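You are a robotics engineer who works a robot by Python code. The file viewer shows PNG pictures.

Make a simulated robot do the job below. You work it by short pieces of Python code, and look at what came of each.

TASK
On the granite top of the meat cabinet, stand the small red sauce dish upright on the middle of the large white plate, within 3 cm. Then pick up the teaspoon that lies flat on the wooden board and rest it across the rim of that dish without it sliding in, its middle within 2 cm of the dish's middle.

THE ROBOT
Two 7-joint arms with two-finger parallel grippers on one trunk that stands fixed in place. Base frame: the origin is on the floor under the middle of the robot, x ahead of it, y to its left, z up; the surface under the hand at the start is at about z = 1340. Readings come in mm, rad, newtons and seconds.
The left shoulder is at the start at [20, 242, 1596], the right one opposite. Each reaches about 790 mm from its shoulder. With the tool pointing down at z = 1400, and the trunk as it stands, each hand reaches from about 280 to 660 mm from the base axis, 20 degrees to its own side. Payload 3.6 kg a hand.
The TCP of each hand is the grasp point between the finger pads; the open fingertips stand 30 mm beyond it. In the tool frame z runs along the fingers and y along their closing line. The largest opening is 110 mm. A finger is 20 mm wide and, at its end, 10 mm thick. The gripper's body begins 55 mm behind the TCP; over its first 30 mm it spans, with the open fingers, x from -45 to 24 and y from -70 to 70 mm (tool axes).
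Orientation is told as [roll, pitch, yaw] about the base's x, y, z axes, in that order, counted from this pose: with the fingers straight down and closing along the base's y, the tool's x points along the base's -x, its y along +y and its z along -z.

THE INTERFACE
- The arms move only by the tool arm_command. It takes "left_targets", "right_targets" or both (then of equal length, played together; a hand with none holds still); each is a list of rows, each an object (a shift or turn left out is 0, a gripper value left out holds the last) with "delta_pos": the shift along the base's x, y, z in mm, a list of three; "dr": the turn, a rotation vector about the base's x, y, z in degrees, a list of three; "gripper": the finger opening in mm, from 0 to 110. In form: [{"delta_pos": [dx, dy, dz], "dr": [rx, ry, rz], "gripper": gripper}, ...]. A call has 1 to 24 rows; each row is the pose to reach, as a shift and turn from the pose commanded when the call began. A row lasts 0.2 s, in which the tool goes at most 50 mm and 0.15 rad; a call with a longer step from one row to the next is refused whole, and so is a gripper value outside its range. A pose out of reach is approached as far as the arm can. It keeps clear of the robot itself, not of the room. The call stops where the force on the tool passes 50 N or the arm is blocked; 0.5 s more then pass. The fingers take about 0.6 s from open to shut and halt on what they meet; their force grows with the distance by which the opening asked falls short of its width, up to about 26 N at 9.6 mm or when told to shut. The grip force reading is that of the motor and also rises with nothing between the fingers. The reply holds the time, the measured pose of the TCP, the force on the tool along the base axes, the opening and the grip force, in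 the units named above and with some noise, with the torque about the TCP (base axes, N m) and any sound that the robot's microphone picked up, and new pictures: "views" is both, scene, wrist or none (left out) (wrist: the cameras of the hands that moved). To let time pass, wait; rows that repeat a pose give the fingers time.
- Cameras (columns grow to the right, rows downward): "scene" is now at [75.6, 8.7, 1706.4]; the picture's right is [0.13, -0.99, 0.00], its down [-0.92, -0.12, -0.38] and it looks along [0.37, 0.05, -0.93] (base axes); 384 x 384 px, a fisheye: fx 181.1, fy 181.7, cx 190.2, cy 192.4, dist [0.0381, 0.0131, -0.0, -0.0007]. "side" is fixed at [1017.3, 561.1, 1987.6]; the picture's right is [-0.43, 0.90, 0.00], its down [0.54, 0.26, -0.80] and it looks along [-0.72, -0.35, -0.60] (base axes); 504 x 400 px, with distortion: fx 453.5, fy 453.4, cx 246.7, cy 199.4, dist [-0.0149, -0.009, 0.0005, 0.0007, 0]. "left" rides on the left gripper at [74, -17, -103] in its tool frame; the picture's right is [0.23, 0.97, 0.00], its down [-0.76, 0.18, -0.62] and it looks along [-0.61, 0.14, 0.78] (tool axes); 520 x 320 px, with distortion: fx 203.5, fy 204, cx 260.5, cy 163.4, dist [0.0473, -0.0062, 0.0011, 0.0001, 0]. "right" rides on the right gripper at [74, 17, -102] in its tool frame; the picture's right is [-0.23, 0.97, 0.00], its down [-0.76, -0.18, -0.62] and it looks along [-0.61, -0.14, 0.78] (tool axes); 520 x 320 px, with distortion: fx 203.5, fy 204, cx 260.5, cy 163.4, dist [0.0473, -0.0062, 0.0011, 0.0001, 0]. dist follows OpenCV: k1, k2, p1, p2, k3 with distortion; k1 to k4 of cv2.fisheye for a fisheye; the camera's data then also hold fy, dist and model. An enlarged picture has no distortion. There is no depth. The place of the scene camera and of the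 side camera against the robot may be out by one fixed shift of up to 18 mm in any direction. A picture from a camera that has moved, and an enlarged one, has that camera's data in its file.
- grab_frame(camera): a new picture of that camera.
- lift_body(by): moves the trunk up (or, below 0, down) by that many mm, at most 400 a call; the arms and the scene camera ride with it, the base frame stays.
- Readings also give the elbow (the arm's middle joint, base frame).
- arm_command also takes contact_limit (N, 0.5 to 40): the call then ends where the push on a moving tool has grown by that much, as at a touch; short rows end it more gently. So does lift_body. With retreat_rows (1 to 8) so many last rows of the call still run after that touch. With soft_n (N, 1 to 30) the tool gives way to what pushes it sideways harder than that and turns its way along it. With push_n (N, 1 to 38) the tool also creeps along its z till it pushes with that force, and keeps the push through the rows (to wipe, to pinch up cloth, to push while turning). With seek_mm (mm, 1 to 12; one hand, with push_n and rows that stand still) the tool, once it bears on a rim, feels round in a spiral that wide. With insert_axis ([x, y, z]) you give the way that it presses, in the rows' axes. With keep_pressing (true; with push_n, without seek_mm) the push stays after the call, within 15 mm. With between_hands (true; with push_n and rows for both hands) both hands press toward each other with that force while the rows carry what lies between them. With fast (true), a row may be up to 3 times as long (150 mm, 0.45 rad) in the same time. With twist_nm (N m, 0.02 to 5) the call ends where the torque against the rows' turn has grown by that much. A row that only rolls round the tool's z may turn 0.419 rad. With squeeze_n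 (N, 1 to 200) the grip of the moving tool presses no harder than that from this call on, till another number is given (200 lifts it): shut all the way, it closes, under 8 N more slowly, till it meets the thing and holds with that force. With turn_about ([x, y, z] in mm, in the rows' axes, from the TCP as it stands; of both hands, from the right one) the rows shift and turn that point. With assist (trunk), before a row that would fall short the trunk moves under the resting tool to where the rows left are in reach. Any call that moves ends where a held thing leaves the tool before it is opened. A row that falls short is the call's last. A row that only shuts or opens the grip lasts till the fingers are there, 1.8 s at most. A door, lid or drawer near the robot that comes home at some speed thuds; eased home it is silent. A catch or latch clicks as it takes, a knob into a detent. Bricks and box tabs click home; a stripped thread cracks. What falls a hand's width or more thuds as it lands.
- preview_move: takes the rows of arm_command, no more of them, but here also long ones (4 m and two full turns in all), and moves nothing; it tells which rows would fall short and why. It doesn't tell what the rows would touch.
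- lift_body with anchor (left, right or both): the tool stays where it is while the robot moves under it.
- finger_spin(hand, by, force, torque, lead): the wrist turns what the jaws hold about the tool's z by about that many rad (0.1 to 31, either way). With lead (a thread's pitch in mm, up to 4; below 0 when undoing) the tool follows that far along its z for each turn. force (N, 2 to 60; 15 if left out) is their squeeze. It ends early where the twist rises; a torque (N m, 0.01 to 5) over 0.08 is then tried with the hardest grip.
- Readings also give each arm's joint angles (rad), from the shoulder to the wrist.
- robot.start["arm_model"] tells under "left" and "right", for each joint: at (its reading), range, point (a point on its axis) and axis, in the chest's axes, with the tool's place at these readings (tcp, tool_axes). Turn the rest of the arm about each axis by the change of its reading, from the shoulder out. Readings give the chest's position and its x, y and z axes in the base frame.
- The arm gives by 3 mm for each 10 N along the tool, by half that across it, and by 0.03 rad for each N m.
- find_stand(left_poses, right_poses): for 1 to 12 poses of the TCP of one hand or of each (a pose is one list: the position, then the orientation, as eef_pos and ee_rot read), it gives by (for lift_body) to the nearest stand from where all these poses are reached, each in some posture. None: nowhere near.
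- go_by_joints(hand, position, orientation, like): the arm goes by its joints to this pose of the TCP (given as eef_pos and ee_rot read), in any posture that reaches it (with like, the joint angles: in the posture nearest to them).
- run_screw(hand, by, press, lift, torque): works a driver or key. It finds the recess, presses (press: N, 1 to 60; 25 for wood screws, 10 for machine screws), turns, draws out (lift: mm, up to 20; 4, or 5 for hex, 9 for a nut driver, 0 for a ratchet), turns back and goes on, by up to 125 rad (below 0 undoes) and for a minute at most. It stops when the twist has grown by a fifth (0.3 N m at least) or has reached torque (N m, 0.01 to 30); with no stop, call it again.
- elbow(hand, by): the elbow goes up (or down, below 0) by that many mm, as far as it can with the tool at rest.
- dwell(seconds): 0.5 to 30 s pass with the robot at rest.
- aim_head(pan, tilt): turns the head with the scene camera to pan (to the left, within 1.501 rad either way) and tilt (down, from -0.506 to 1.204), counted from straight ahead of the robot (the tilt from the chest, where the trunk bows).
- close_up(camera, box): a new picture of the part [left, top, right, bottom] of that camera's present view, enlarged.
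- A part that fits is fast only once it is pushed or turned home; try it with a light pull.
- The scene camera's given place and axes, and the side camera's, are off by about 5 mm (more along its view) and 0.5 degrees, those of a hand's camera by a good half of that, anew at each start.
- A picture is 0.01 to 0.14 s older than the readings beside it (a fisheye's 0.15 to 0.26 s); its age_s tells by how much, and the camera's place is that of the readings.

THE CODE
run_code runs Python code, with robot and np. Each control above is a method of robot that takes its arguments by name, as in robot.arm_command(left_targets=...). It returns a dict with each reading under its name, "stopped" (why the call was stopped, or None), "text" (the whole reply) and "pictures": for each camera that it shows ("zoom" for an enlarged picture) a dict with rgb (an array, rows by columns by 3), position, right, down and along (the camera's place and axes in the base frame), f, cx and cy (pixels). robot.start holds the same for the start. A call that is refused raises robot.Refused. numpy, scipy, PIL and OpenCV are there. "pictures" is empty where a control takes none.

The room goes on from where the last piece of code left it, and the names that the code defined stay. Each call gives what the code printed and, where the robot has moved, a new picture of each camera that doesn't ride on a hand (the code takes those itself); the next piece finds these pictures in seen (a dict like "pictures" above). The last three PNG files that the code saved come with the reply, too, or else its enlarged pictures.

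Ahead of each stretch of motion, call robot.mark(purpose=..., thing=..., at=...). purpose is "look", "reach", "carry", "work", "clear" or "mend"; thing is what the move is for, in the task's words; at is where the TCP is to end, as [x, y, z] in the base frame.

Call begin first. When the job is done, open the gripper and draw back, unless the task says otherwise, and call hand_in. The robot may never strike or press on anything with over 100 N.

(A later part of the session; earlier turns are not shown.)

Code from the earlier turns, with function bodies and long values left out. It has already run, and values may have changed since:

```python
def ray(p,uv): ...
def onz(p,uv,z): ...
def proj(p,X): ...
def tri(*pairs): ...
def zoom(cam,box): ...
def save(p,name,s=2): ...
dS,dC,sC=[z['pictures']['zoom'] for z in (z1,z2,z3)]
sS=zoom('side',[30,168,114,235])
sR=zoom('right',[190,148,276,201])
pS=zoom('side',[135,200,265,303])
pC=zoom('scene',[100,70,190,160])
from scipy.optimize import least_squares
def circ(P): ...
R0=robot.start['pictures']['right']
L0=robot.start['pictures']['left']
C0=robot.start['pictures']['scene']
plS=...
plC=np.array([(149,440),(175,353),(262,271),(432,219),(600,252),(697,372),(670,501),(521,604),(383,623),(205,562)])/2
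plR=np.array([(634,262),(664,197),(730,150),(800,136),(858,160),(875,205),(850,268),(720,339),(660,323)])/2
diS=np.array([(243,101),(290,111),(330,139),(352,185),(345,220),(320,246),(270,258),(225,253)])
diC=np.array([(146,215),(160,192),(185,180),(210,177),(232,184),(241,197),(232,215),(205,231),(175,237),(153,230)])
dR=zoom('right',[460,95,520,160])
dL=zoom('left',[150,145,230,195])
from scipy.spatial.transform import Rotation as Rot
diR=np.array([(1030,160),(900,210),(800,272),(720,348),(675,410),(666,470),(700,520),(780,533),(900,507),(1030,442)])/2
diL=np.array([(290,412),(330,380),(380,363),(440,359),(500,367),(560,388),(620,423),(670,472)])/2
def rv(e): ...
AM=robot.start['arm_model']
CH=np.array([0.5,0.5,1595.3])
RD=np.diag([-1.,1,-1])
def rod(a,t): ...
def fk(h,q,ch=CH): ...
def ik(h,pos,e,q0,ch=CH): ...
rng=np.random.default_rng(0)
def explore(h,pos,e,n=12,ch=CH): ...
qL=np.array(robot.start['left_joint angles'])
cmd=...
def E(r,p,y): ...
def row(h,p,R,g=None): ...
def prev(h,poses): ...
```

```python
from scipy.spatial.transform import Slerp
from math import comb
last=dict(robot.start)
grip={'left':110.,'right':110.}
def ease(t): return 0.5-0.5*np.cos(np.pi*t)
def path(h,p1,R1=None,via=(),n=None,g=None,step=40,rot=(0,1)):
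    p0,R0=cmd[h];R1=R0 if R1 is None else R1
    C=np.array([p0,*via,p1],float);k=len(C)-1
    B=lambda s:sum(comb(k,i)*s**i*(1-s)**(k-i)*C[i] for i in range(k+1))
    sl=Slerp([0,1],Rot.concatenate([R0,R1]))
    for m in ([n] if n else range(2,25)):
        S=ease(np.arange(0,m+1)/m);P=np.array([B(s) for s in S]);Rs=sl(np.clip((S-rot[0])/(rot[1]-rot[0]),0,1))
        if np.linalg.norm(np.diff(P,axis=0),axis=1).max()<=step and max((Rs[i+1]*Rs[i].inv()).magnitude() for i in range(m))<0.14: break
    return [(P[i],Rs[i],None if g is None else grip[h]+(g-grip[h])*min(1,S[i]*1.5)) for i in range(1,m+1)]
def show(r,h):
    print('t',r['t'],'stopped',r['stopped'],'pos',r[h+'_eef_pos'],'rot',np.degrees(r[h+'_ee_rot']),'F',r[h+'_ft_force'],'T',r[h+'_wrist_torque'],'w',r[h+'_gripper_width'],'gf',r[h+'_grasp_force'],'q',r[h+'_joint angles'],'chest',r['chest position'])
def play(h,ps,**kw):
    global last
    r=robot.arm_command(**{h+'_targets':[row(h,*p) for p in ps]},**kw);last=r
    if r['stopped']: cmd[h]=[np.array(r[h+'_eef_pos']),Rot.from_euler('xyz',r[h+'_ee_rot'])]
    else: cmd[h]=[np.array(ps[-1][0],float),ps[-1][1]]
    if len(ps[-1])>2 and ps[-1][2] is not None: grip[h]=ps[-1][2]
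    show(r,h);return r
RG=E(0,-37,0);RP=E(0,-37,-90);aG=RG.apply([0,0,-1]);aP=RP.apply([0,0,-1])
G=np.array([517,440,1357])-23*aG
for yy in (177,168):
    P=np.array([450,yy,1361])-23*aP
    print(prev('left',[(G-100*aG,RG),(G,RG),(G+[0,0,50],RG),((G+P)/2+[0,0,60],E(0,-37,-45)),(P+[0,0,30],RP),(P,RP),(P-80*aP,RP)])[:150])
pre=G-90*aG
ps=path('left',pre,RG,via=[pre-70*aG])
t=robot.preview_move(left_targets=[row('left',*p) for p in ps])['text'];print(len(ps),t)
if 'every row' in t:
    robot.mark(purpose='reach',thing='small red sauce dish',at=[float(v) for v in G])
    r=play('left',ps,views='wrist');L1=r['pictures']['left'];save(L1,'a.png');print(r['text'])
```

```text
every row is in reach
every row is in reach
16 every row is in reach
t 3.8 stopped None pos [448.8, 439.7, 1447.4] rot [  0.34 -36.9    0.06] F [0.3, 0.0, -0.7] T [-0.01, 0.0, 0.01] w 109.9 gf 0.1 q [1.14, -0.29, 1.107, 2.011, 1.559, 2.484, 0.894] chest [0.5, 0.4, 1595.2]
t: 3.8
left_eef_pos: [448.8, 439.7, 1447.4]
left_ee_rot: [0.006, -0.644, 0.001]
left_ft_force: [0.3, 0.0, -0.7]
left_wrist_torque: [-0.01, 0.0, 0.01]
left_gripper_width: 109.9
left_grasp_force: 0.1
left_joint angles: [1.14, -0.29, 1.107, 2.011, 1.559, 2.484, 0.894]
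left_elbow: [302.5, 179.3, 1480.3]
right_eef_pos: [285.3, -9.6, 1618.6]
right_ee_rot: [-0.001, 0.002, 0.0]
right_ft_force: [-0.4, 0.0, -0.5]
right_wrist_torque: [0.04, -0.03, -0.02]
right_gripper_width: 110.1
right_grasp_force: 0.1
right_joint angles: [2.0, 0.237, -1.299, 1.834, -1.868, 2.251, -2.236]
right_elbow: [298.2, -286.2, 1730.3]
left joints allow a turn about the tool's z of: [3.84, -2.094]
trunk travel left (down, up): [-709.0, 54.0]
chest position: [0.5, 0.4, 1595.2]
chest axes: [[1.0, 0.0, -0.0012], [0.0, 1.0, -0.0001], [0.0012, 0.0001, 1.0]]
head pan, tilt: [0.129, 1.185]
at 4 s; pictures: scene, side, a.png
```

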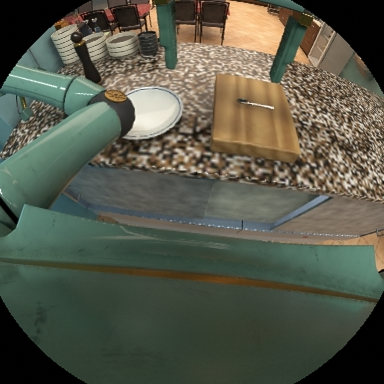

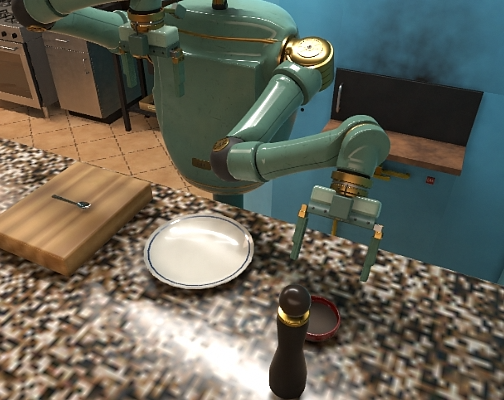

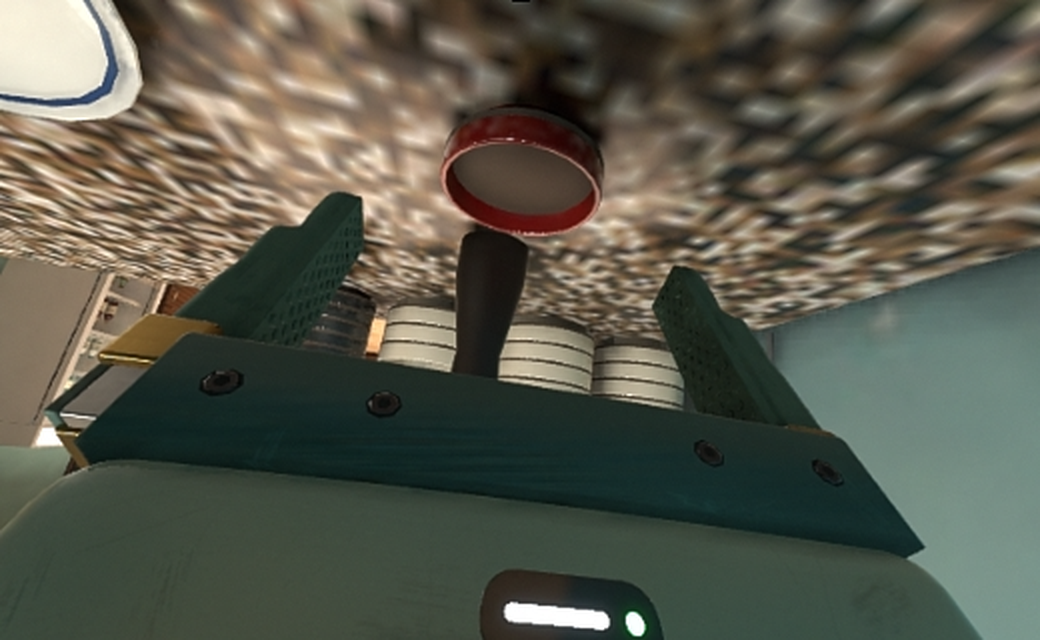

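```python
dL1=zoom('left',[195,42,335,128]);save(dL1,'a.png')
fS=zoom('side',[275,200,395,300]);save(fS,'b.png')
fL=zoom('left',[120,80,206,140]);save(fL,'c.png')
```

```text
at 4 s; pictures: a.png, b.png, c.png
```

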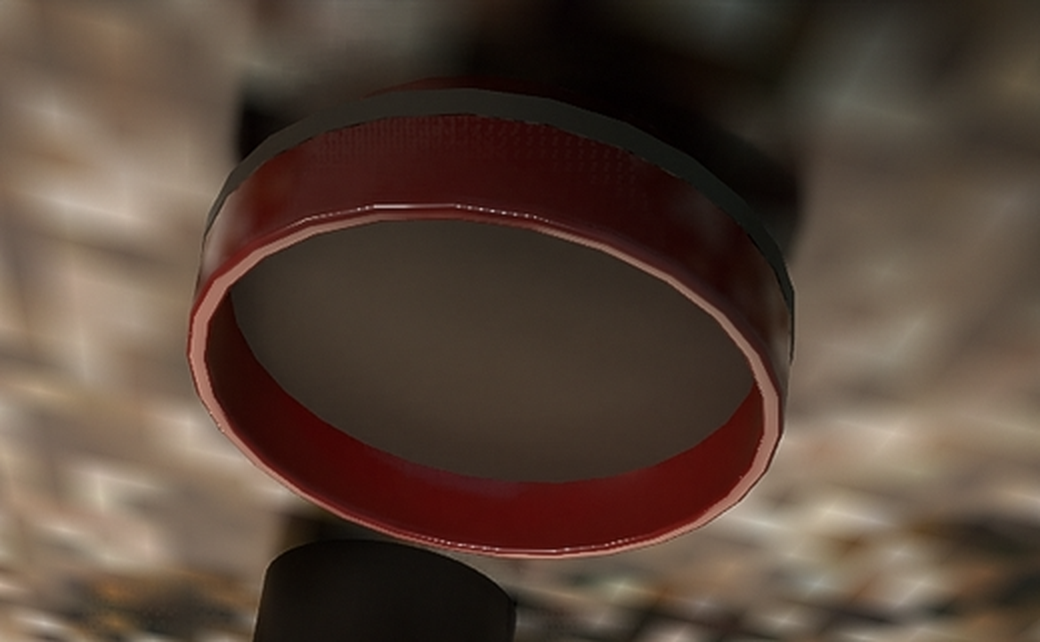

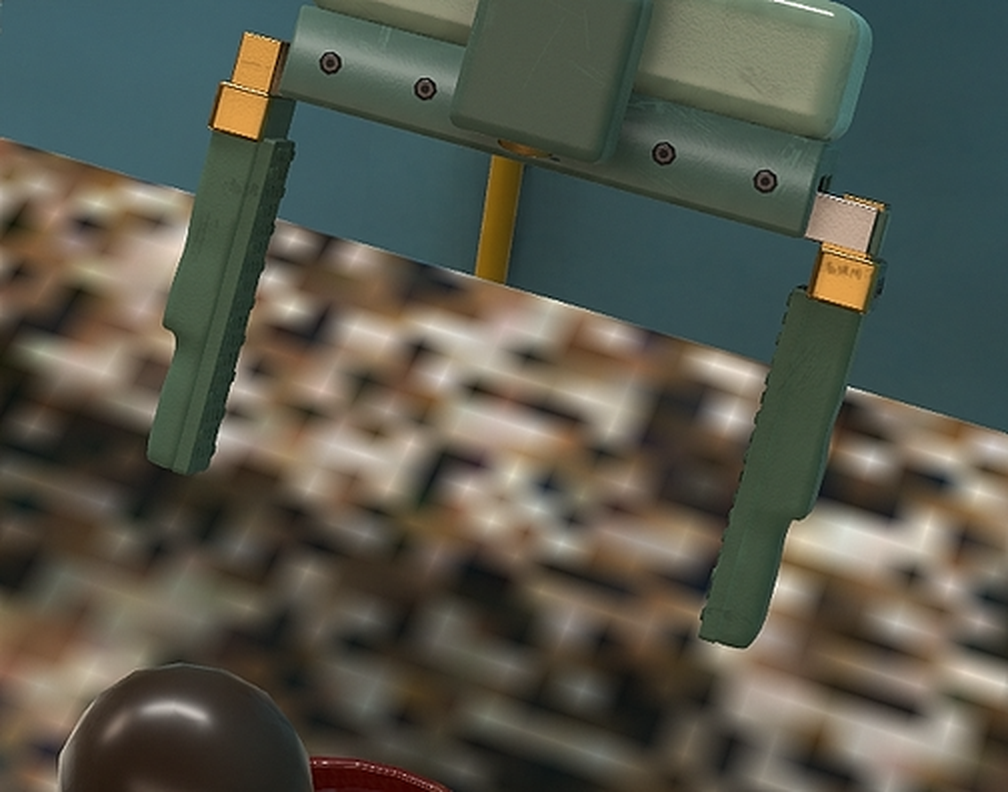

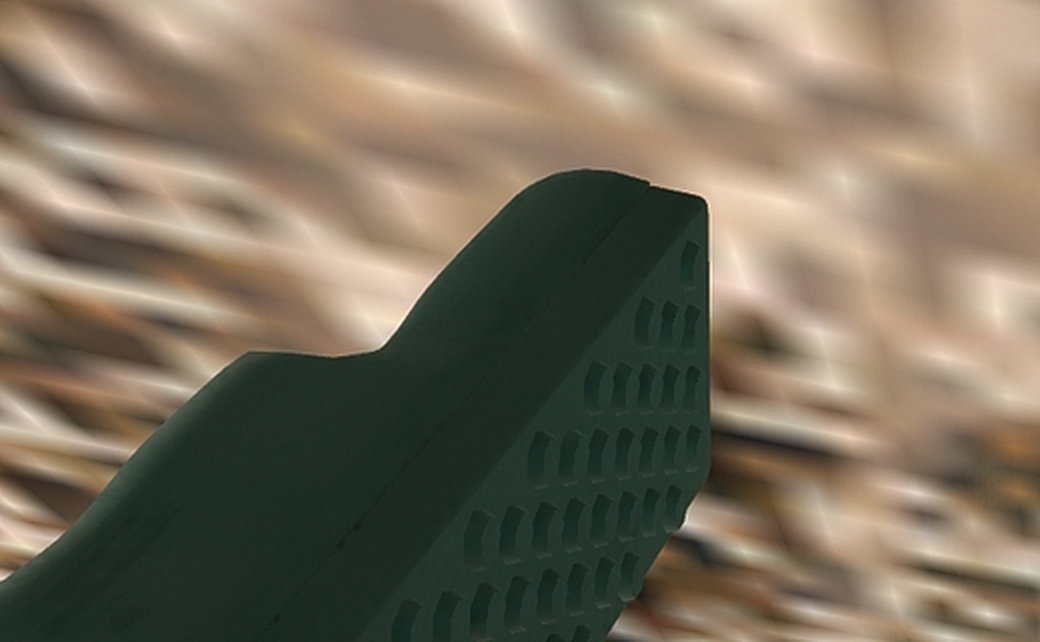

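```python
diL1=np.array([(189,355),(197,305),(240,252),(305,217),(380,204),(460,204),(545,218),(650,259),(730,320),(775,385),(782,432),(745,500),(670,541),(560,559),(450,551),(340,516),(235,444)])/2
for z in (1360,1363,1366,1369,1372):
    print(z,circ(onz(dL1,diL1,z)),circ(onz(dL,diL,z)),circ(onz(dR,diR,z)),circ(onz(dS,diS,z)))
def toolpt(r,h,v): return np.array(r[h+'_eef_pos'])+(Rot.from_euler('xyz',r[h+'_ee_rot']).as_matrix()@RD@np.array(v,float).T).T
tips=toolpt(last,'left',[[10,-55,30],[-10,-55,30],[10,55,30],[-10,55,30]])
print(tips);print('side',proj(fS,tips)*2);print('fL',proj(fL,tips)*2);print('L1',proj(L1,tips)*2)
disc=np.array([(207,225),(250,153),(320,110),(385,92),(465,87),(555,100),(640,132),(720,180),(775,245)])/2
for z in (1345,1348,1351,1354): print('disc',z,circ(onz(dL1,disc,z)))
print('foot',onz(dL1,[(470,76)],1340),'mill',circ(onz(dL1,np.array([(268,565),(300,545),(360,539),(430,550),(490,578),(515,603)])/2,1340)))
```

```text
1360 [524.36 442.08  43.14   0.37] [520.52 438.99  42.31   0.23] [524.64 446.55  41.96   0.41] [509.28 447.57  42.98   0.32]
1363 [519.66 441.61  42.11   0.36] [517.3  439.78  41.97   0.23] [522.03 442.9   41.61   0.4 ] [511.71 448.11  42.77   0.32]
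1366 [514.96 441.14  41.07   0.35] [514.09 440.56  41.64   0.23] [519.42 439.26  41.27   0.4 ] [514.14 448.66  42.57   0.32]
1369 [510.26 440.68  40.04   0.34] [510.88 441.35  41.31   0.23] [516.81 435.61  40.92   0.4 ] [516.56 449.2   42.36   0.32]
1372 [505.56 440.21  39.     0.34] [507.67 442.14  40.98   0.23] [514.2  431.97  40.57   0.39] [518.99 449.74  42.15   0.32]
[[ 459.07  384.89 1417.14]
 [ 475.06  384.91 1429.15]
 [ 458.56  494.89 1417.67]
 [ 474.56  494.9  1429.68]]
side [[178.14 484.53]
 [155.45 491.68]
 [660.18 639.2 ]
 [648.39 650.58]]
fL [[ 722.39  227.87]
 [ 723.56  506.23]
 [2352.93  577.39]
 [2233.29  803.78]]
L1 [[365.34 202.71]
 [365.93 255.05]
 [669.87 268.4 ]
 [647.26 310.73]]
disc 1345 [522.05 441.67  42.85   0.14]
disc 1348 [517.91 441.26  41.94   0.14]
disc 1351 [513.76 440.85  41.02   0.13]
disc 1354 [509.61 440.44  40.1    0.13]
foot [[ 477.05  488.82 1340.  ]] mill [635.22 439.54  28.1    0.09]
at 4 s; pictures: none, as the robot has not moved
```

```python
G=np.array([516.5,441,1357])-23*aG
robot.mark(purpose='reach',thing='small red sauce dish',at=[float(v) for v in G])
ps=path('left',G,RG,n=7)
r=play('left',ps)
if not r['stopped'] and np.linalg.norm(r['left_ft_force'])<3:
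    r=play('left',[(G,RG,0)],squeeze_n=18,views='wrist');save(r['pictures']['left'],'a.png')
print(r['left_elbow'])
save(zoom('side',[260,250,380,360]),'b.png')
```

```text
t 6.1 stopped None pos [501.1, 440.7, 1376.0] rot [  0.34 -36.9    0.06] F [-0.6, 0.2, -0.4] T [0.03, 0.01, 0.01] w 109.9 gf 0.1 q [1.002, -0.271, 1.108, 1.784, 1.99, 2.084, 1.299] chest [0.6, 0.4, 1595.2]
t 7.4 stopped None pos [501.0, 440.8, 1376.1] rot [  0.4  -36.84   0.  ] F [-0.1, 0.0, 0.4] T [0.05, 0.03, 0.02] w 79.1 gf 17.5 q [1.004, -0.271, 1.108, 1.782, 1.986, 2.086, 1.297] chest [0.7, 0.5, 1595.2]
[288.0, 181.8, 1442.0]
at 7 s; pictures: scene, side, a.png, b.png
```

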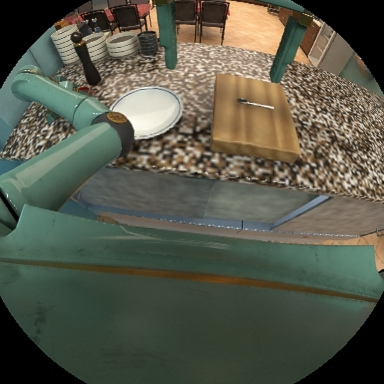

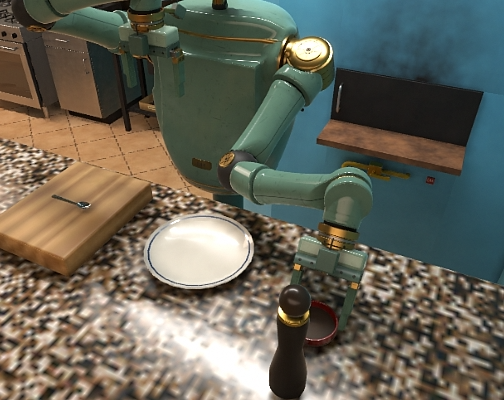

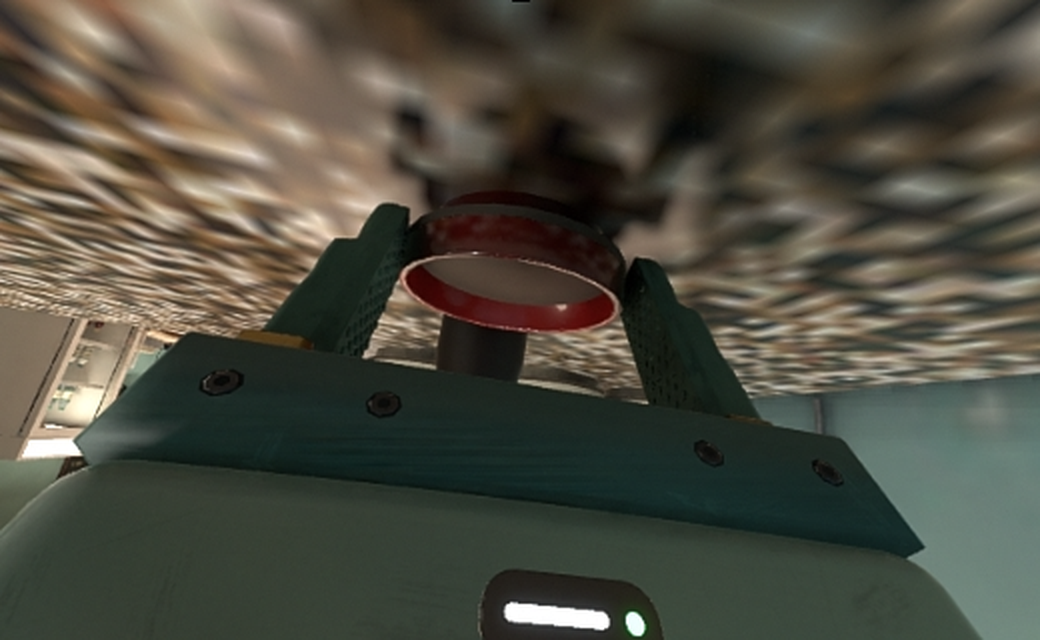

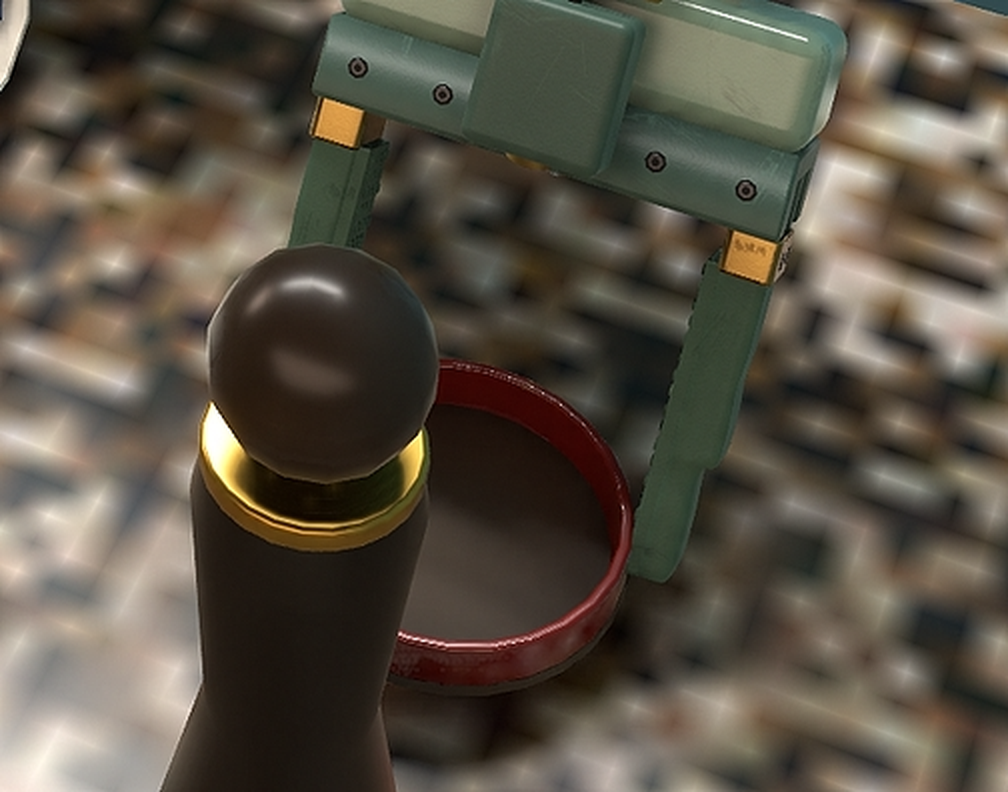

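```python
dL2=zoom('left',[185,85,325,171])
P=np.array([450+1.5,175,1357])-24*aP
robot.mark(purpose='carry',thing='small red sauce dish',at=[float(v) for v in P+[0,0,6]])
ps=path('left',P+[0,0,24],RP,via=[G+[-5,0,95],P+[0,50,85]],n=18,rot=(0.12,0.92))
t=robot.preview_move(left_targets=[row('left',*p) for p in ps+[(P,RP)]])['text'];print(len(ps),t)
print(np.array([p[0] for p in ps]).round(), max((ps[i+1][1]*ps[i][1].inv()).magnitude() for i in range(len(ps)-1)))
```

```text
18 every row is in reach
[[ 503.  441. 1378.]
 [ 502.  440. 1384.]
 [ 501.  438. 1393.]
 [ 499.  433. 1405.]
 [ 497.  424. 1417.]
 [ 493.  409. 1428.]
 [ 487.  388. 1437.]
 [ 482.  363. 1443.]
 [ 475.  334. 1446.]
 [ 469.  304. 1446.]
 [ 463.  275. 1442.]
 [ 459.  250. 1435.]
 [ 455.  229. 1428.]
 [ 453.  213. 1419.]
 [ 452.  201. 1412.]
 [ 452.  194. 1406.]
 [ 452.  191. 1402.]
 [ 452.  189. 1400.]] 0.17047869977115124
at 7 s; pictures: scene, side, 079_zoom.png
```

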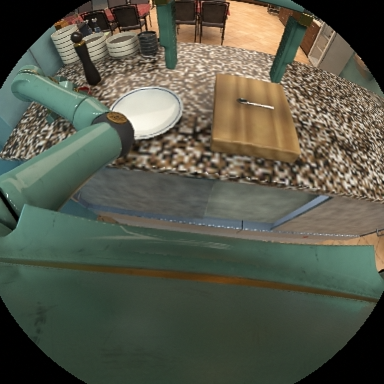

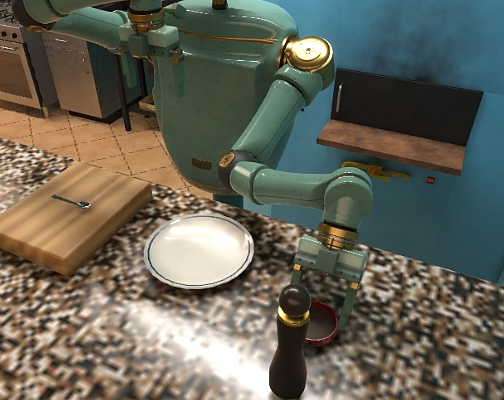

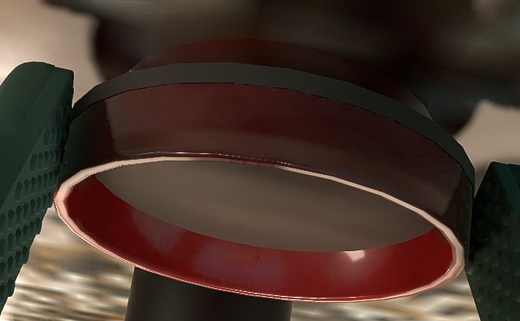

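```python
ps=path('left',P+[0,0,24],RP,via=[G+[-5,0,95],P+[0,50,85]],n=20,rot=(0.06,0.96))
t=robot.preview_move(left_targets=[row('left',*p) for p in ps+[(P,RP)]])['text'];print(t)
if 'every row' in t:
    r=play('left',ps,views='wrist');L3=r['pictures']['left'];save(L3,'a.png');print(r['left_elbow'])
    save(zoom('side',[135,200,265,303]),'b.png')
    dL3=zoom('left',[185,85,325,171]);save(np.vstack([dL2['rgb'],dL3['rgb']]),'c.png',1)
```

```text
every row is in reach
t 11.2 stopped stopped in row 9 (left hand): the held thing left the tool; the commanded pose is now the measured one pos [483.0, 370.5, 1442.2] rot [  0.11 -37.07 -33.12] F [0.2, 0.1, -0.7] T [0.0, 0.01, -0.02] w 45.6 gf 0.0 q [2.096, -0.223, 2.196, 1.831, 1.306, 1.557, 0.527] chest [1.4, -0.5, 1594.8]
[299.0, 195.1, 1735.4]
at 12 s; pictures: scene, side, a.png, b.png, c.png
```

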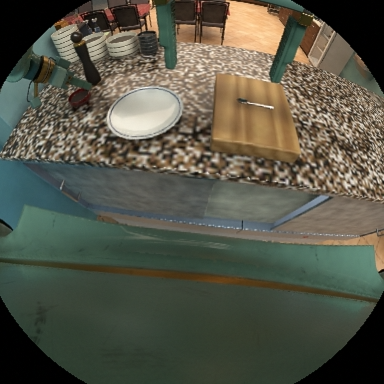

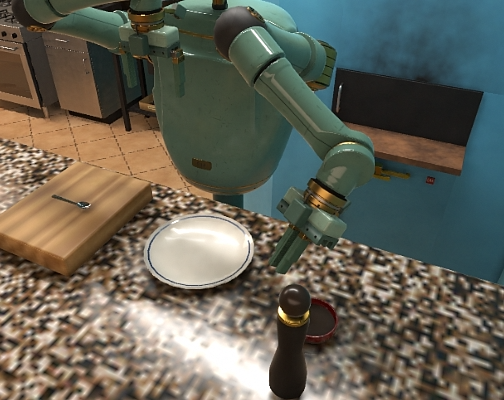

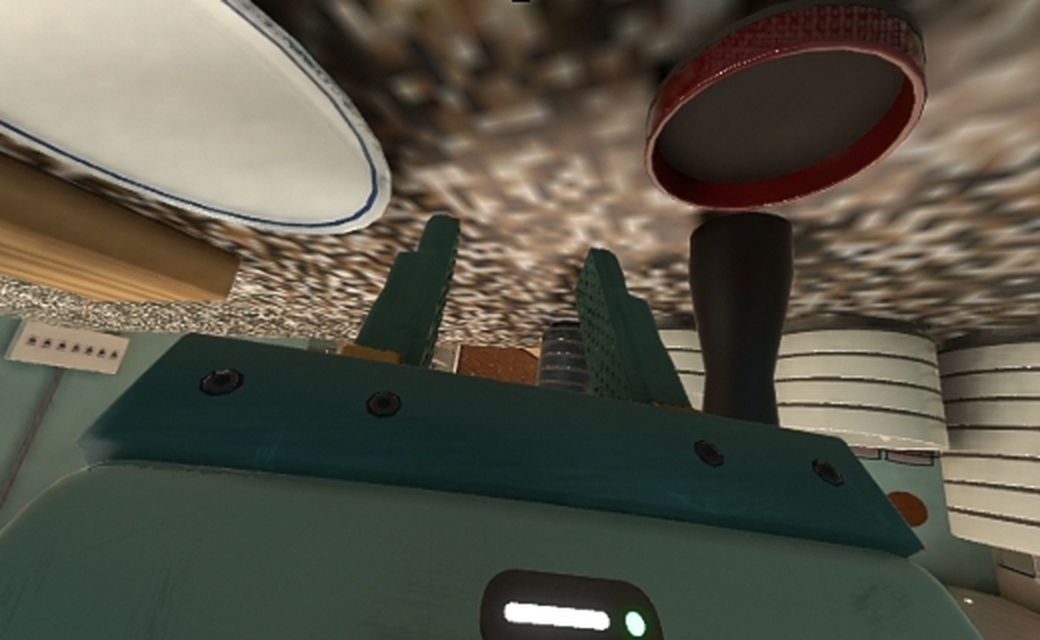

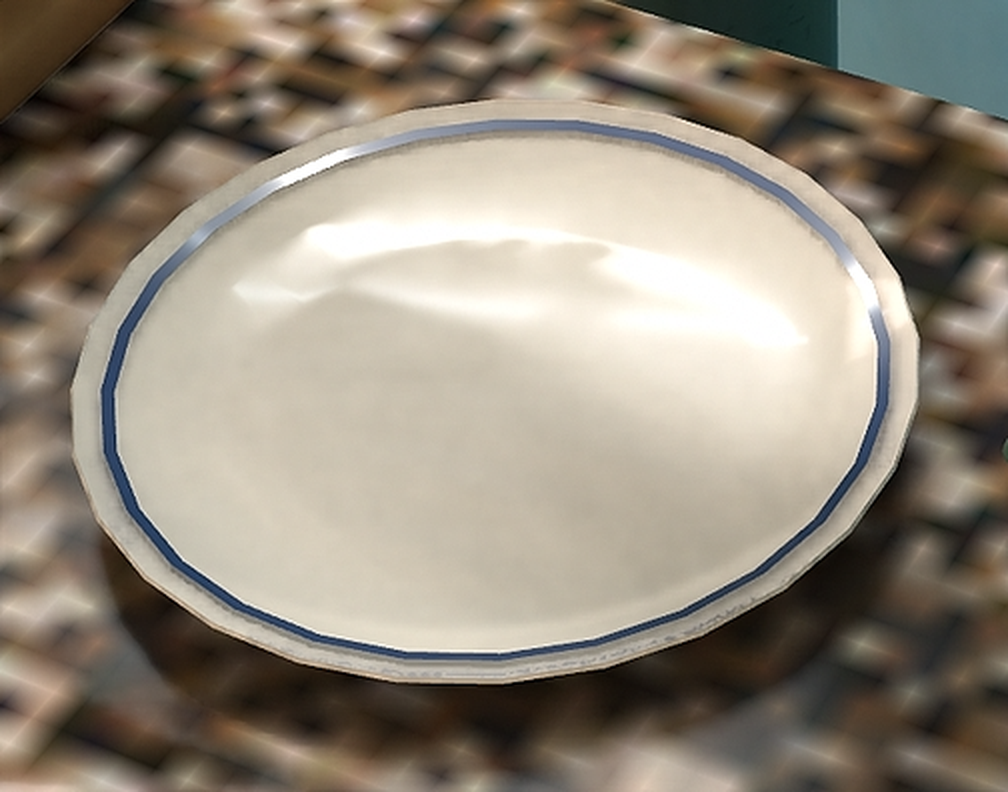

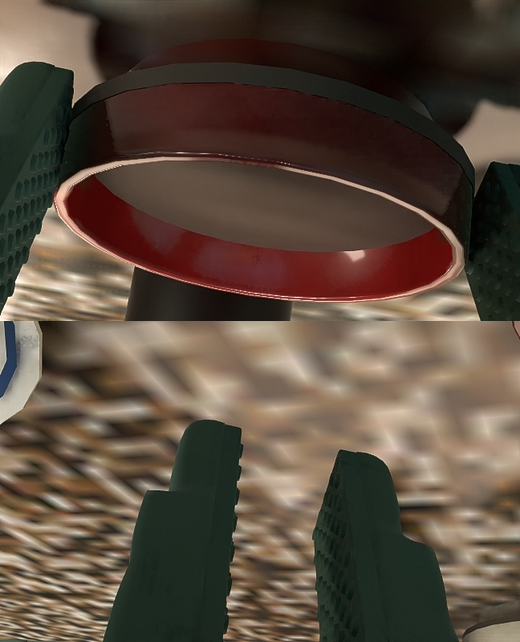

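```python
print(r['text'])
diL2=np.array([(54,200),(62,183),(85,168),(130,156),(185,153),(250,157),(315,168),(380,188),(435,216),(460,240),(465,262),(445,284),(385,299),(320,301),(250,294),(150,270),(80,235)])
for z in (1362,1364,1366,1368,1370):
    print(z,circ(onz(dL2,diL2,z)),circ(onz(dL1,diL1,z)),circ(onz(dL,diL,z)))
disc2=np.array([(75,105),(95,88),(135,72),(185,63),(240,62),(300,72),(360,90),(420,118),(462,152)])
for z in (1346,1348,1350,1352,1354): print('disc',z,circ(onz(dL2,disc2,z)),circ(onz(dL1,disc,z)))
foot2=np.array([(135,66),(160,48),(200,39),(250,38),(300,46),(350,62),(400,86),(430,115)])
for z in (1336,1338,1340,1342,1344): print('foot',z,circ(onz(dL2,foot2,z)))
dL4=zoom('left',[305,0,480,110]);save(dL4,'a.png')
dS4=zoom('side',[260,270,370,370]);save(dS4,'b.png')
g=(255*(dL2['rgb']/255.)**0.5).astype(np.uint8);save(g,'c.png')
```

```text
t: 11.2
left_eef_pos: [483.0, 370.5, 1442.2]
left_ee_rot: [0.002, -0.647, -0.578]
left_ft_force: [0.2, 0.1, -0.7]
left_wrist_torque: [0.0, 0.01, -0.02]
left_gripper_width: 45.6
left_grasp_force: 0.0
left_joint angles: [2.096, -0.223, 2.196, 1.831, 1.306, 1.557, 0.527]
left_elbow: [299.0, 195.1, 1735.4]
right_eef_pos: [285.4, -9.7, 1618.6]
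right_ee_rot: [-0.001, 0.002, 0.0]
right_ft_force: [0.4, -0.3, 0.5]
right_wrist_torque: [0.01, 0.01, 0.03]
right_gripper_width: 110.1
right_grasp_force: 0.1
right_joint angles: [2.0, 0.237, -1.299, 1.833, -1.866, 2.251, -2.238]
right_elbow: [298.2, -286.2, 1730.3]
left joints allow a turn about the tool's z of: [3.665, -2.618]
trunk travel left (down, up): [-708.0, 55.0]
chest position: [1.4, -0.5, 1594.8]
chest axes: [[1.0, 0.0, -0.0013], [0.0, 1.0, 0.0], [0.0013, 0.0, 1.0]]
head pan, tilt: [0.129, 1.185]
stopped in row 9 (left hand): the held thing left the tool; the commanded pose is now the measured one
1362 [532.39 442.41  42.75   0.23] [521.23 441.77  42.45   0.37] [518.37 439.51  42.08   0.23]
1364 [526.45 441.73  41.09   0.22] [518.1  441.45  41.76   0.36] [516.23 440.04  41.86   0.23]
1366 [520.5  441.04  39.43   0.21] [514.96 441.14  41.07   0.35] [514.09 440.56  41.64   0.23]
1368 [514.56 440.35  37.77   0.2 ] [511.83 440.83  40.38   0.35] [511.95 441.09  41.42   0.23]
1370 [508.61 439.66  36.11   0.19] [508.7  440.52  39.69   0.34] [509.81 441.62  41.2    0.23]
disc 1346 [531.69 441.63  42.67   0.34] [520.67 441.53  42.55   0.14]
disc 1348 [527.18 441.13  41.41   0.33] [517.91 441.26  41.94   0.14]
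disc 1350 [522.66 440.63  40.14   0.32] [515.14 440.99  41.32   0.13]
disc 1352 [518.15 440.13  38.88   0.31] [512.38 440.72  40.71   0.13]
disc 1354 [513.63 439.63  37.61   0.3 ] [509.61 440.44  40.1    0.13]
foot 1336 [531.85 441.67  35.05   0.43]
foot 1338 [527.92 441.24  34.15   0.42]
foot 1340 [523.98 440.8   33.24   0.41]
foot 1342 [520.04 440.36  32.34   0.4 ]
foot 1344 [516.11 439.92  31.43   0.38]
at 12 s; pictures: a.png, b.png, c.png
```

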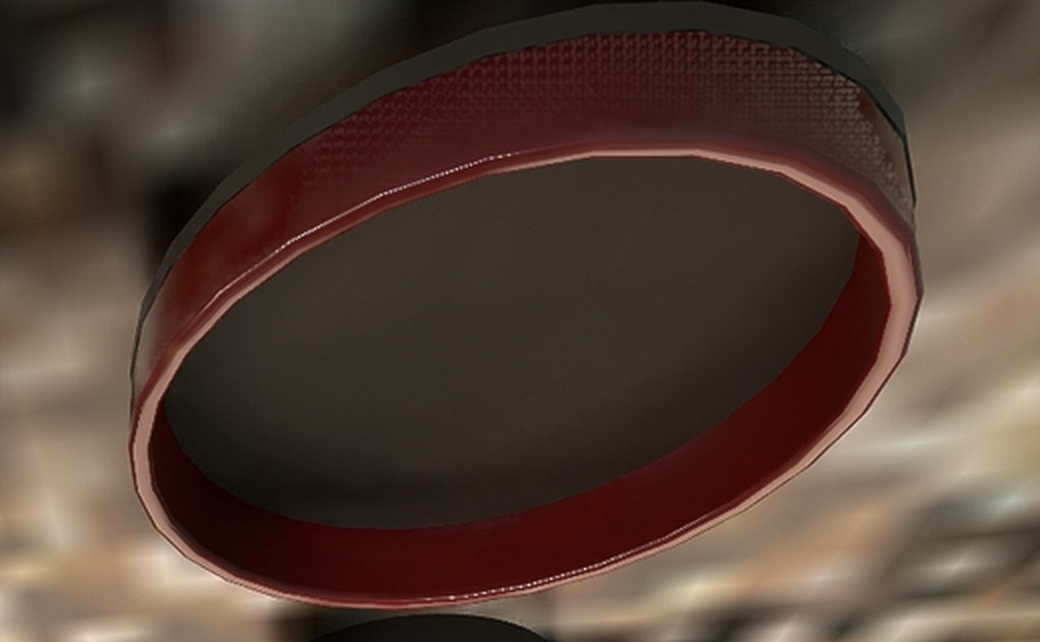

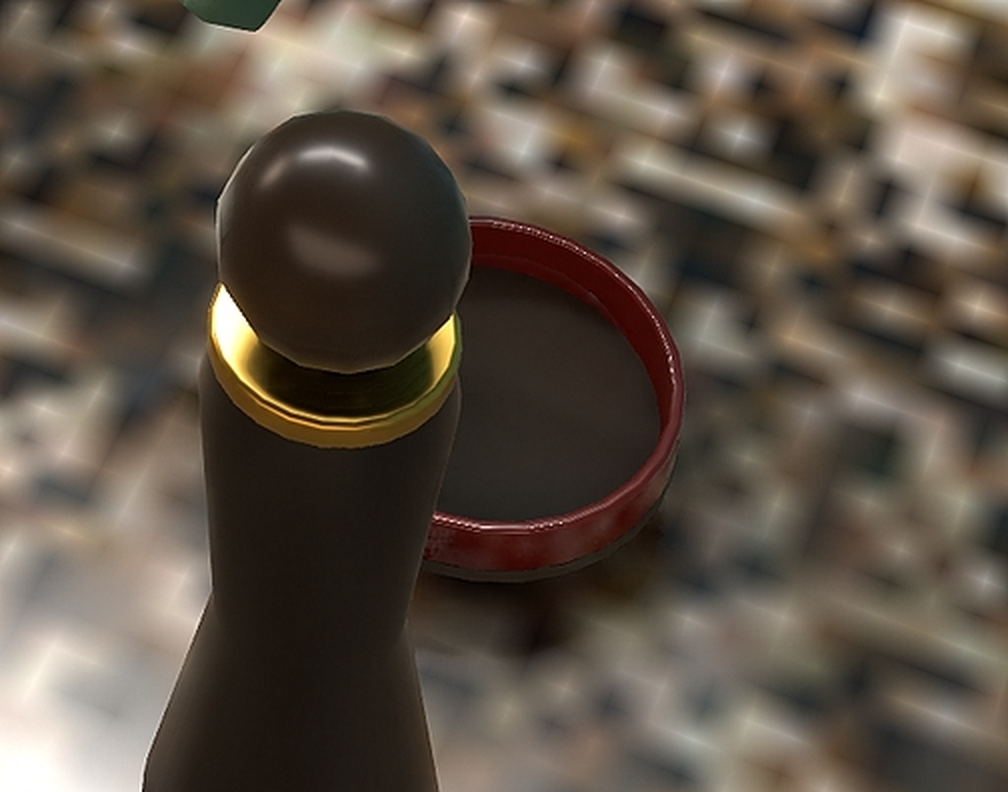

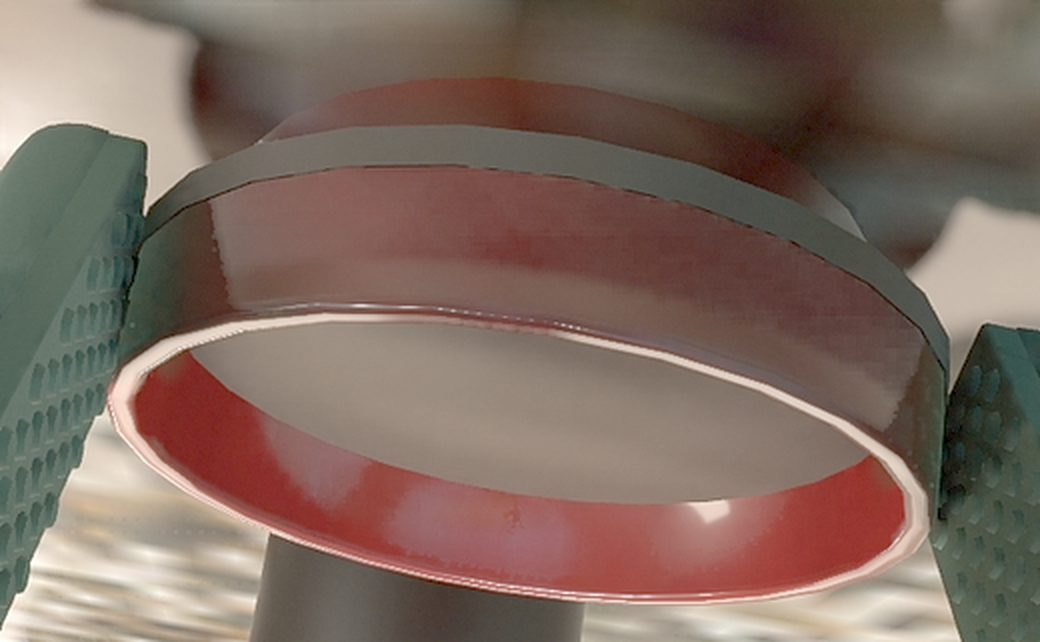

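```python
gS=zoom('side',[260,250,380,360])
rimg=np.array([(440,360),(520,375),(590,425),(628,485),(632,530),(600,595),(540,638),(470,652),(400,640)])/2
diS4=np.array([(475,215),(550,228),(620,270),(672,335),(685,390),(668,455),(615,505),(540,533),(480,533),(435,522)])/2
diL4=np.array([(129,447),(137,400),(205,305),(285,243),(380,194),(490,158),(600,141),(700,141),(790,158),(870,197),(915,250),(922,295),(885,390),(805,468),(680,545),(560,587),(430,607),(320,604),(215,573),(150,520)])/2
for z in (1362,1364,1366,1368):
    print(z,'side before',circ(onz(dS,diS,z)),'gripped',circ(onz(gS,rimg,z)),'now',circ(onz(dS4,diS4,z)),'left now',circ(onz(dL4,diL4,z)))
rg_={'left_eef_pos':[501.0,440.8,1376.1],'left_ee_rot':np.radians([0.4,-36.84,0])}
print('pred front corner',proj(gS,toolpt(rg_,'left',[[-10,40,30],[-10,50,30]]))*2)
fL2=zoom('left',[195,95,335,181]);save((255*(fL2['rgb']/255.)**0.5).astype(np.uint8),'a.png')
fS2=zoom('side',[250,210,334,277]);save(fS2,'b.png')
w=last['left_gripper_width']/2
tp=toolpt(last,'left',[[10,-w,30],[-10,-w,30],[10,w,30],[-10,w,30]])
print(proj(fL2,tp)*2,proj(fS2,tp)*2)
```

```text
1362 side before [510.9  447.93  42.84   0.32] gripped [522.17 446.72  42.75   0.43] now [516.29 444.87  43.06   0.24] left now [524.1  440.46  41.89   0.36]
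1364 side before [512.52 448.3   42.7    0.32] gripped [523.75 447.08  42.62   0.43] now [517.89 445.24  42.93   0.24] left now [521.49 440.14  41.17   0.35]
1366 side before [514.14 448.66  42.57   0.32] gripped [525.34 447.45  42.48   0.43] now [519.49 445.62  42.79   0.24] left now [518.87 439.82  40.45   0.34]
1368 side before [515.76 449.02  42.43   0.32] gripped [526.92 447.81  42.34   0.43] now [521.09 445.99  42.65   0.24] left now [516.25 439.49  39.73   0.34]
pred front corner [[581.27 574.2 ]
 [622.9  589.43]]
[[273.94 152.1 ]
 [245.89 331.41]
 [739.99 250.79]
 [677.81 415.47]] [[233.85 634.43]
 [146.44 615.88]
 [407.26 825.49]
 [319.41 809.64]]
at 12 s; pictures: a.png, b.png
```

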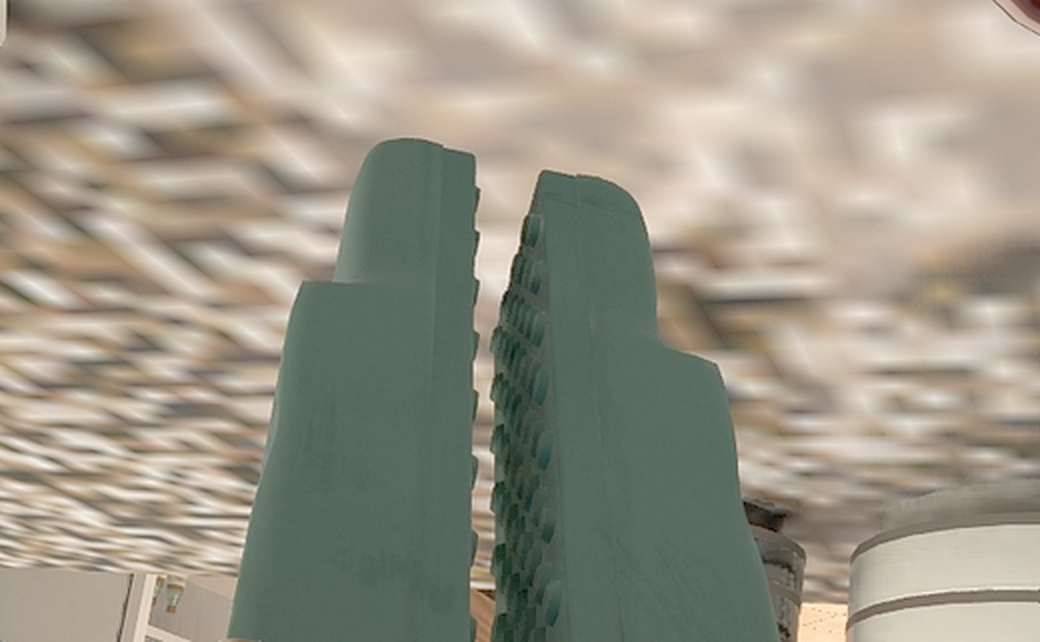

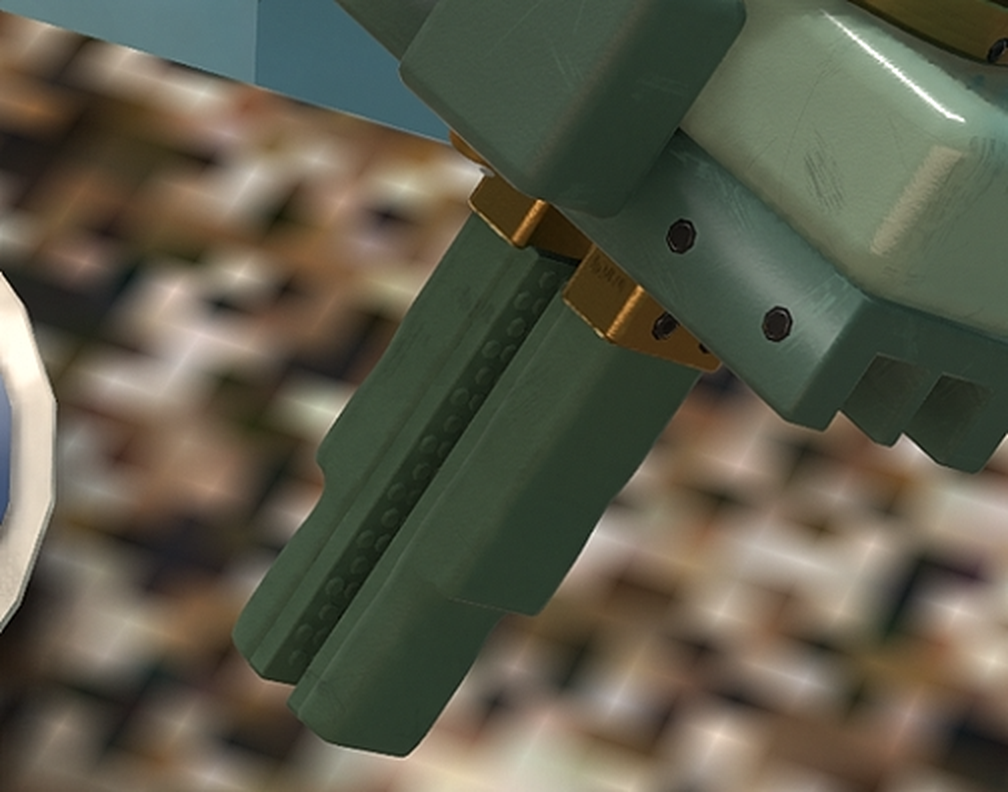

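```python
def adj(p,x):
    q=dict(p);M=np.stack([p['right'],p['down'],p['along']],1)
    q['position']=p['position']+M@x[:3];M2=M@Rot.from_rotvec(np.radians(x[3:6])).as_matrix()
    q['right'],q['down'],q['along']=M2.T;return q
r1_={'left_eef_pos':[448.8,439.7,1447.4],'left_ee_rot':[0.006,-0.644,0.001]};r3_=dict(last)
plL3=np.array([(262,8),(310,60),(355,110),(382,155),(391,190),(383,220),(340,233),(270,230),(200,213),(120,186),(30,148)])/2
def raydist(p,uv,X):
    d=ray(p,uv)[0];v=X-p['position'];return v-d*(v@d)
def rimres(p,uv,c,z,rr):
    d=ray(p,uv);Pp=onz(p,uv,z);v=Pp[:,:2]-c;n=np.linalg.norm(v,axis=1);u=v/n[:,None]
    k=np.abs(d[:,2])/np.sqrt(d[:,2]**2+((d[:,:2]*u).sum(1))**2);return (n-rr)*k
def res(x):
    cl,cs,cr,cc=x[0:6],x[6:12],x[12:18],x[18:24];zr,rr=x[24:26];d0,d1,d2=x[26:28],x[28:30],x[30:32];pl=x[32:36];w=x[36];st=x[37];A=x[38:41];Bp=x[41:44]
    o=[cl[:3]/2.5,cl[3:]/.3,cs[:3]/10,cs[3:]/.5,cr[:3]/2.5,cr[3:]/.3,cc[:3]/10,cc[3:]/.5,[(st-.8)/.4]]
    for p,c,rd,v,uv in [(fL,cl,r1_,[10,-55-st,30],(708,199)),(fL,cl,r1_,[-10,-55-st,30],(709,475)),(dL2,cl,rg_,[10,-39.55-st,30],(146,143)),(dL2,cl,rg_,[10,39.55+st,30],(985,325)),(fL2,cl,r3_,[10,-w-st,30],(474,154)),(fL2,cl,r3_,[10,w+st,30],(542,170)),(L1,cl,r1_,[10,55+st,30],(671,267)),(L1,cl,r1_,[-10,55+st,30],(653,305)),
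        (fS,cs,r1_,[10,-55-st,30],(208,469)),(fS,cs,r1_,[-10,-55-st,30],(190,475)),(fS,cs,r1_,[-10,55+st,30],(699,637)),(gS,cs,rg_,[-10,39.55+st,30],(628,571)),(fS2,cs,r3_,[-10,-w-st,30],(262,678)),(fS2,cs,r3_,[-10,w+st,30],(288,706))]:
        o.append(raydist(adj(p,c),np.array(uv)/2,toolpt(rd,'left',v))/.6)
    for p,c,uv,d in [(dL,cl,diL,d0),(dL1,cl,diL1,d0),(dS,cs,diS,d0),(dR,cr,diR,d0),(dC,cc,diC,d0),(dL2,cl,diL2,d1),(gS,cs,rimg,d1),(dL4,cl,diL4,d2),(dS4,cs,diS4,d2)]:
        o.append(rimres(adj(p,c),uv,d,zr,rr)/.9)
    for p,c,uv in [(pS,cs,plS),(pC,cc,plC),(R0,cr,plR),(L3,cl,plL3)]: o.append(rimres(adj(p,c),uv,pl[:2],pl[2],pl[3])/1.2)
    for p,c,a,b in [(sS,cs,(139,163),(362,219)),(sC,cc,(249,231),(70,210)),(sR,cr,(114,184),(392,143))]:
        o.append(raydist(adj(p,c),a,A)/.8);o.append(raydist(adj(p,c),b,Bp)/1.5)
    return np.concatenate(o)
x0=np.r_[np.zeros(24),1365,41.5,517,441,526,441,521,440,450,175,1358,110,2.5,.8,478,-171,1395,475,-66,1401]
s=least_squares(res,x0);X=s.x;sd=np.sqrt(np.diag(np.linalg.inv(s.jac.T@s.jac)))
print(2*s.cost,len(s.fun));print(X[:24].reshape(4,6));print('rim',X[24:26],sd[24:26],'dish',X[26:32],sd[26:32]);print('plate',X[32:36],sd[32:36],X[36:38]);print('spoon',X[38:44],sd[38:44])
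cl=X[:6]
for z in (1346,1348,1350,1352): print('disc',z,circ(onz(adj(dL2,cl),disc2,z)),circ(onz(adj(dL1,cl),disc,z)))
for z in (1336,1338,1340,1342,1344): print('foot',z,circ(onz(adj(dL2,cl),foot2,z)))
print(tri((adj(L0,cl),(332,121)),(adj(C0,X[18:24]),(0,157))))
```

```text
102.37481084620288 237
[[-0.84  1.46  1.22 -0.27  0.11 -0.03]
 [-3.8   2.93 16.35 -0.17 -0.11  0.21]
 [-1.31  1.14 -1.86 -0.12  0.08 -0.21]
 [ 4.64 -6.78 10.55  0.13  0.45 -0.  ]]
rim [1365.55   41.54] [0.29 0.17] dish [519.88 441.57 529.77 441.17 523.87 439.05] [0.5  0.38 0.53 0.39 0.45 0.41]
plate [ 454.11  178.13 1358.49  109.42] [0.74 0.81 0.58 0.43] [2.39 0.91]
spoon [ 480.81 -171.84 1393.6   477.87  -67.47 1399.68] [1.65 2.16 1.46 1.78 1.87 1.65]
disc 1346 [537.31 442.1   43.63   0.35] [525.43 441.99  43.08   0.14]
disc 1348 [532.76 441.58  42.36   0.34] [522.64 441.71  42.46   0.14]
disc 1350 [528.2  441.07  41.09   0.33] [519.86 441.43  41.85   0.14]
disc 1352 [523.65 440.55  39.82   0.32] [517.07 441.14  41.23   0.14]
foot 1336 [537.1  442.11  35.73   0.44]
foot 1338 [533.13 441.66  34.82   0.43]
foot 1340 [529.16 441.21  33.92   0.42]
foot 1342 [525.19 440.76  33.01   0.41]
foot 1344 [521.22 440.3   32.1    0.39]
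(array([ 284.61,  742.46, 1328.93]), [np.float64(1.6700629998357412), np.float64(1.6700629998357213)])
at 12 s; pictures: none, as the robot has not moved
```

```python
RG=E(0,-35,-33);RP=E(0,-35,-90);aG=RG.apply([0,0,-1]);aP=RP.apply([0,0,-1])
hd=np.array([np.cos(np.radians(33)),-np.sin(np.radians(33)),0])
G=np.array([523.9,439.0,1373.3])-9.5*hd
P=np.array([453,177,1373.3])+[0,9.5,0]
grip['left']=5.
ps=path('left',G+[0,0,32],RG,via=[G+[-4,-6,72]],n=8,g=110)
t=robot.preview_move(left_targets=[row('left',*p) for p in ps+[(G,RG),(G+[0,0,50],RG),((G+P)/2+[0,0,55],E(0,-35,-65)),(P+[0,0,30],RP),(P,RP)]])['text'];print(t)
if 'every row' in t:
    robot.mark(purpose='mend',thing='small red sauce dish',at=[float(v) for v in G])
    r=play('left',ps)
    off=cmd['left'][0]-np.array(r['left_eef_pos']);print(off,G)
    if not r['stopped'] and r['left_gripper_width']>105:
        r=play('left',path('left',G+off,RG,n=5),contact_limit=6)
        hS0=zoom('side',[260,250,380,360]);hL0=zoom('left',[170,78,345,186])
        save(hS0,'a.png');save((255*(hL0['rgb']/255.)**0.6).astype(np.uint8),'b.png')
```

```text
every row is in reach
t 14.5 stopped None pos [516.0, 443.2, 1404.6] rot [  0.   -34.84 -33.12] F [0.6, 0.7, -0.7] T [0.01, 0.02, 0.0] w 109.9 gf 0.1 q [1.918, -0.009, 2.14, 1.482, 1.269, 1.562, 0.616] chest [1.5, -0.5, 1594.8]
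[-0.07  0.97  0.7 ] [ 515.93  444.17 1373.3 ]
t 16.2 stopped None pos [516.2, 444.4, 1373.5] rot [ -0.06 -35.18 -33.  ] F [0.8, -0.3, -0.5] T [0.0, -0.01, 0.03] w 109.9 gf 0.1 q [1.868, 0.017, 2.185, 1.464, 1.326, 1.513, 0.592] chest [1.4, -0.3, 1594.6]
at 16 s; pictures: scene, side, a.png, b.png
```

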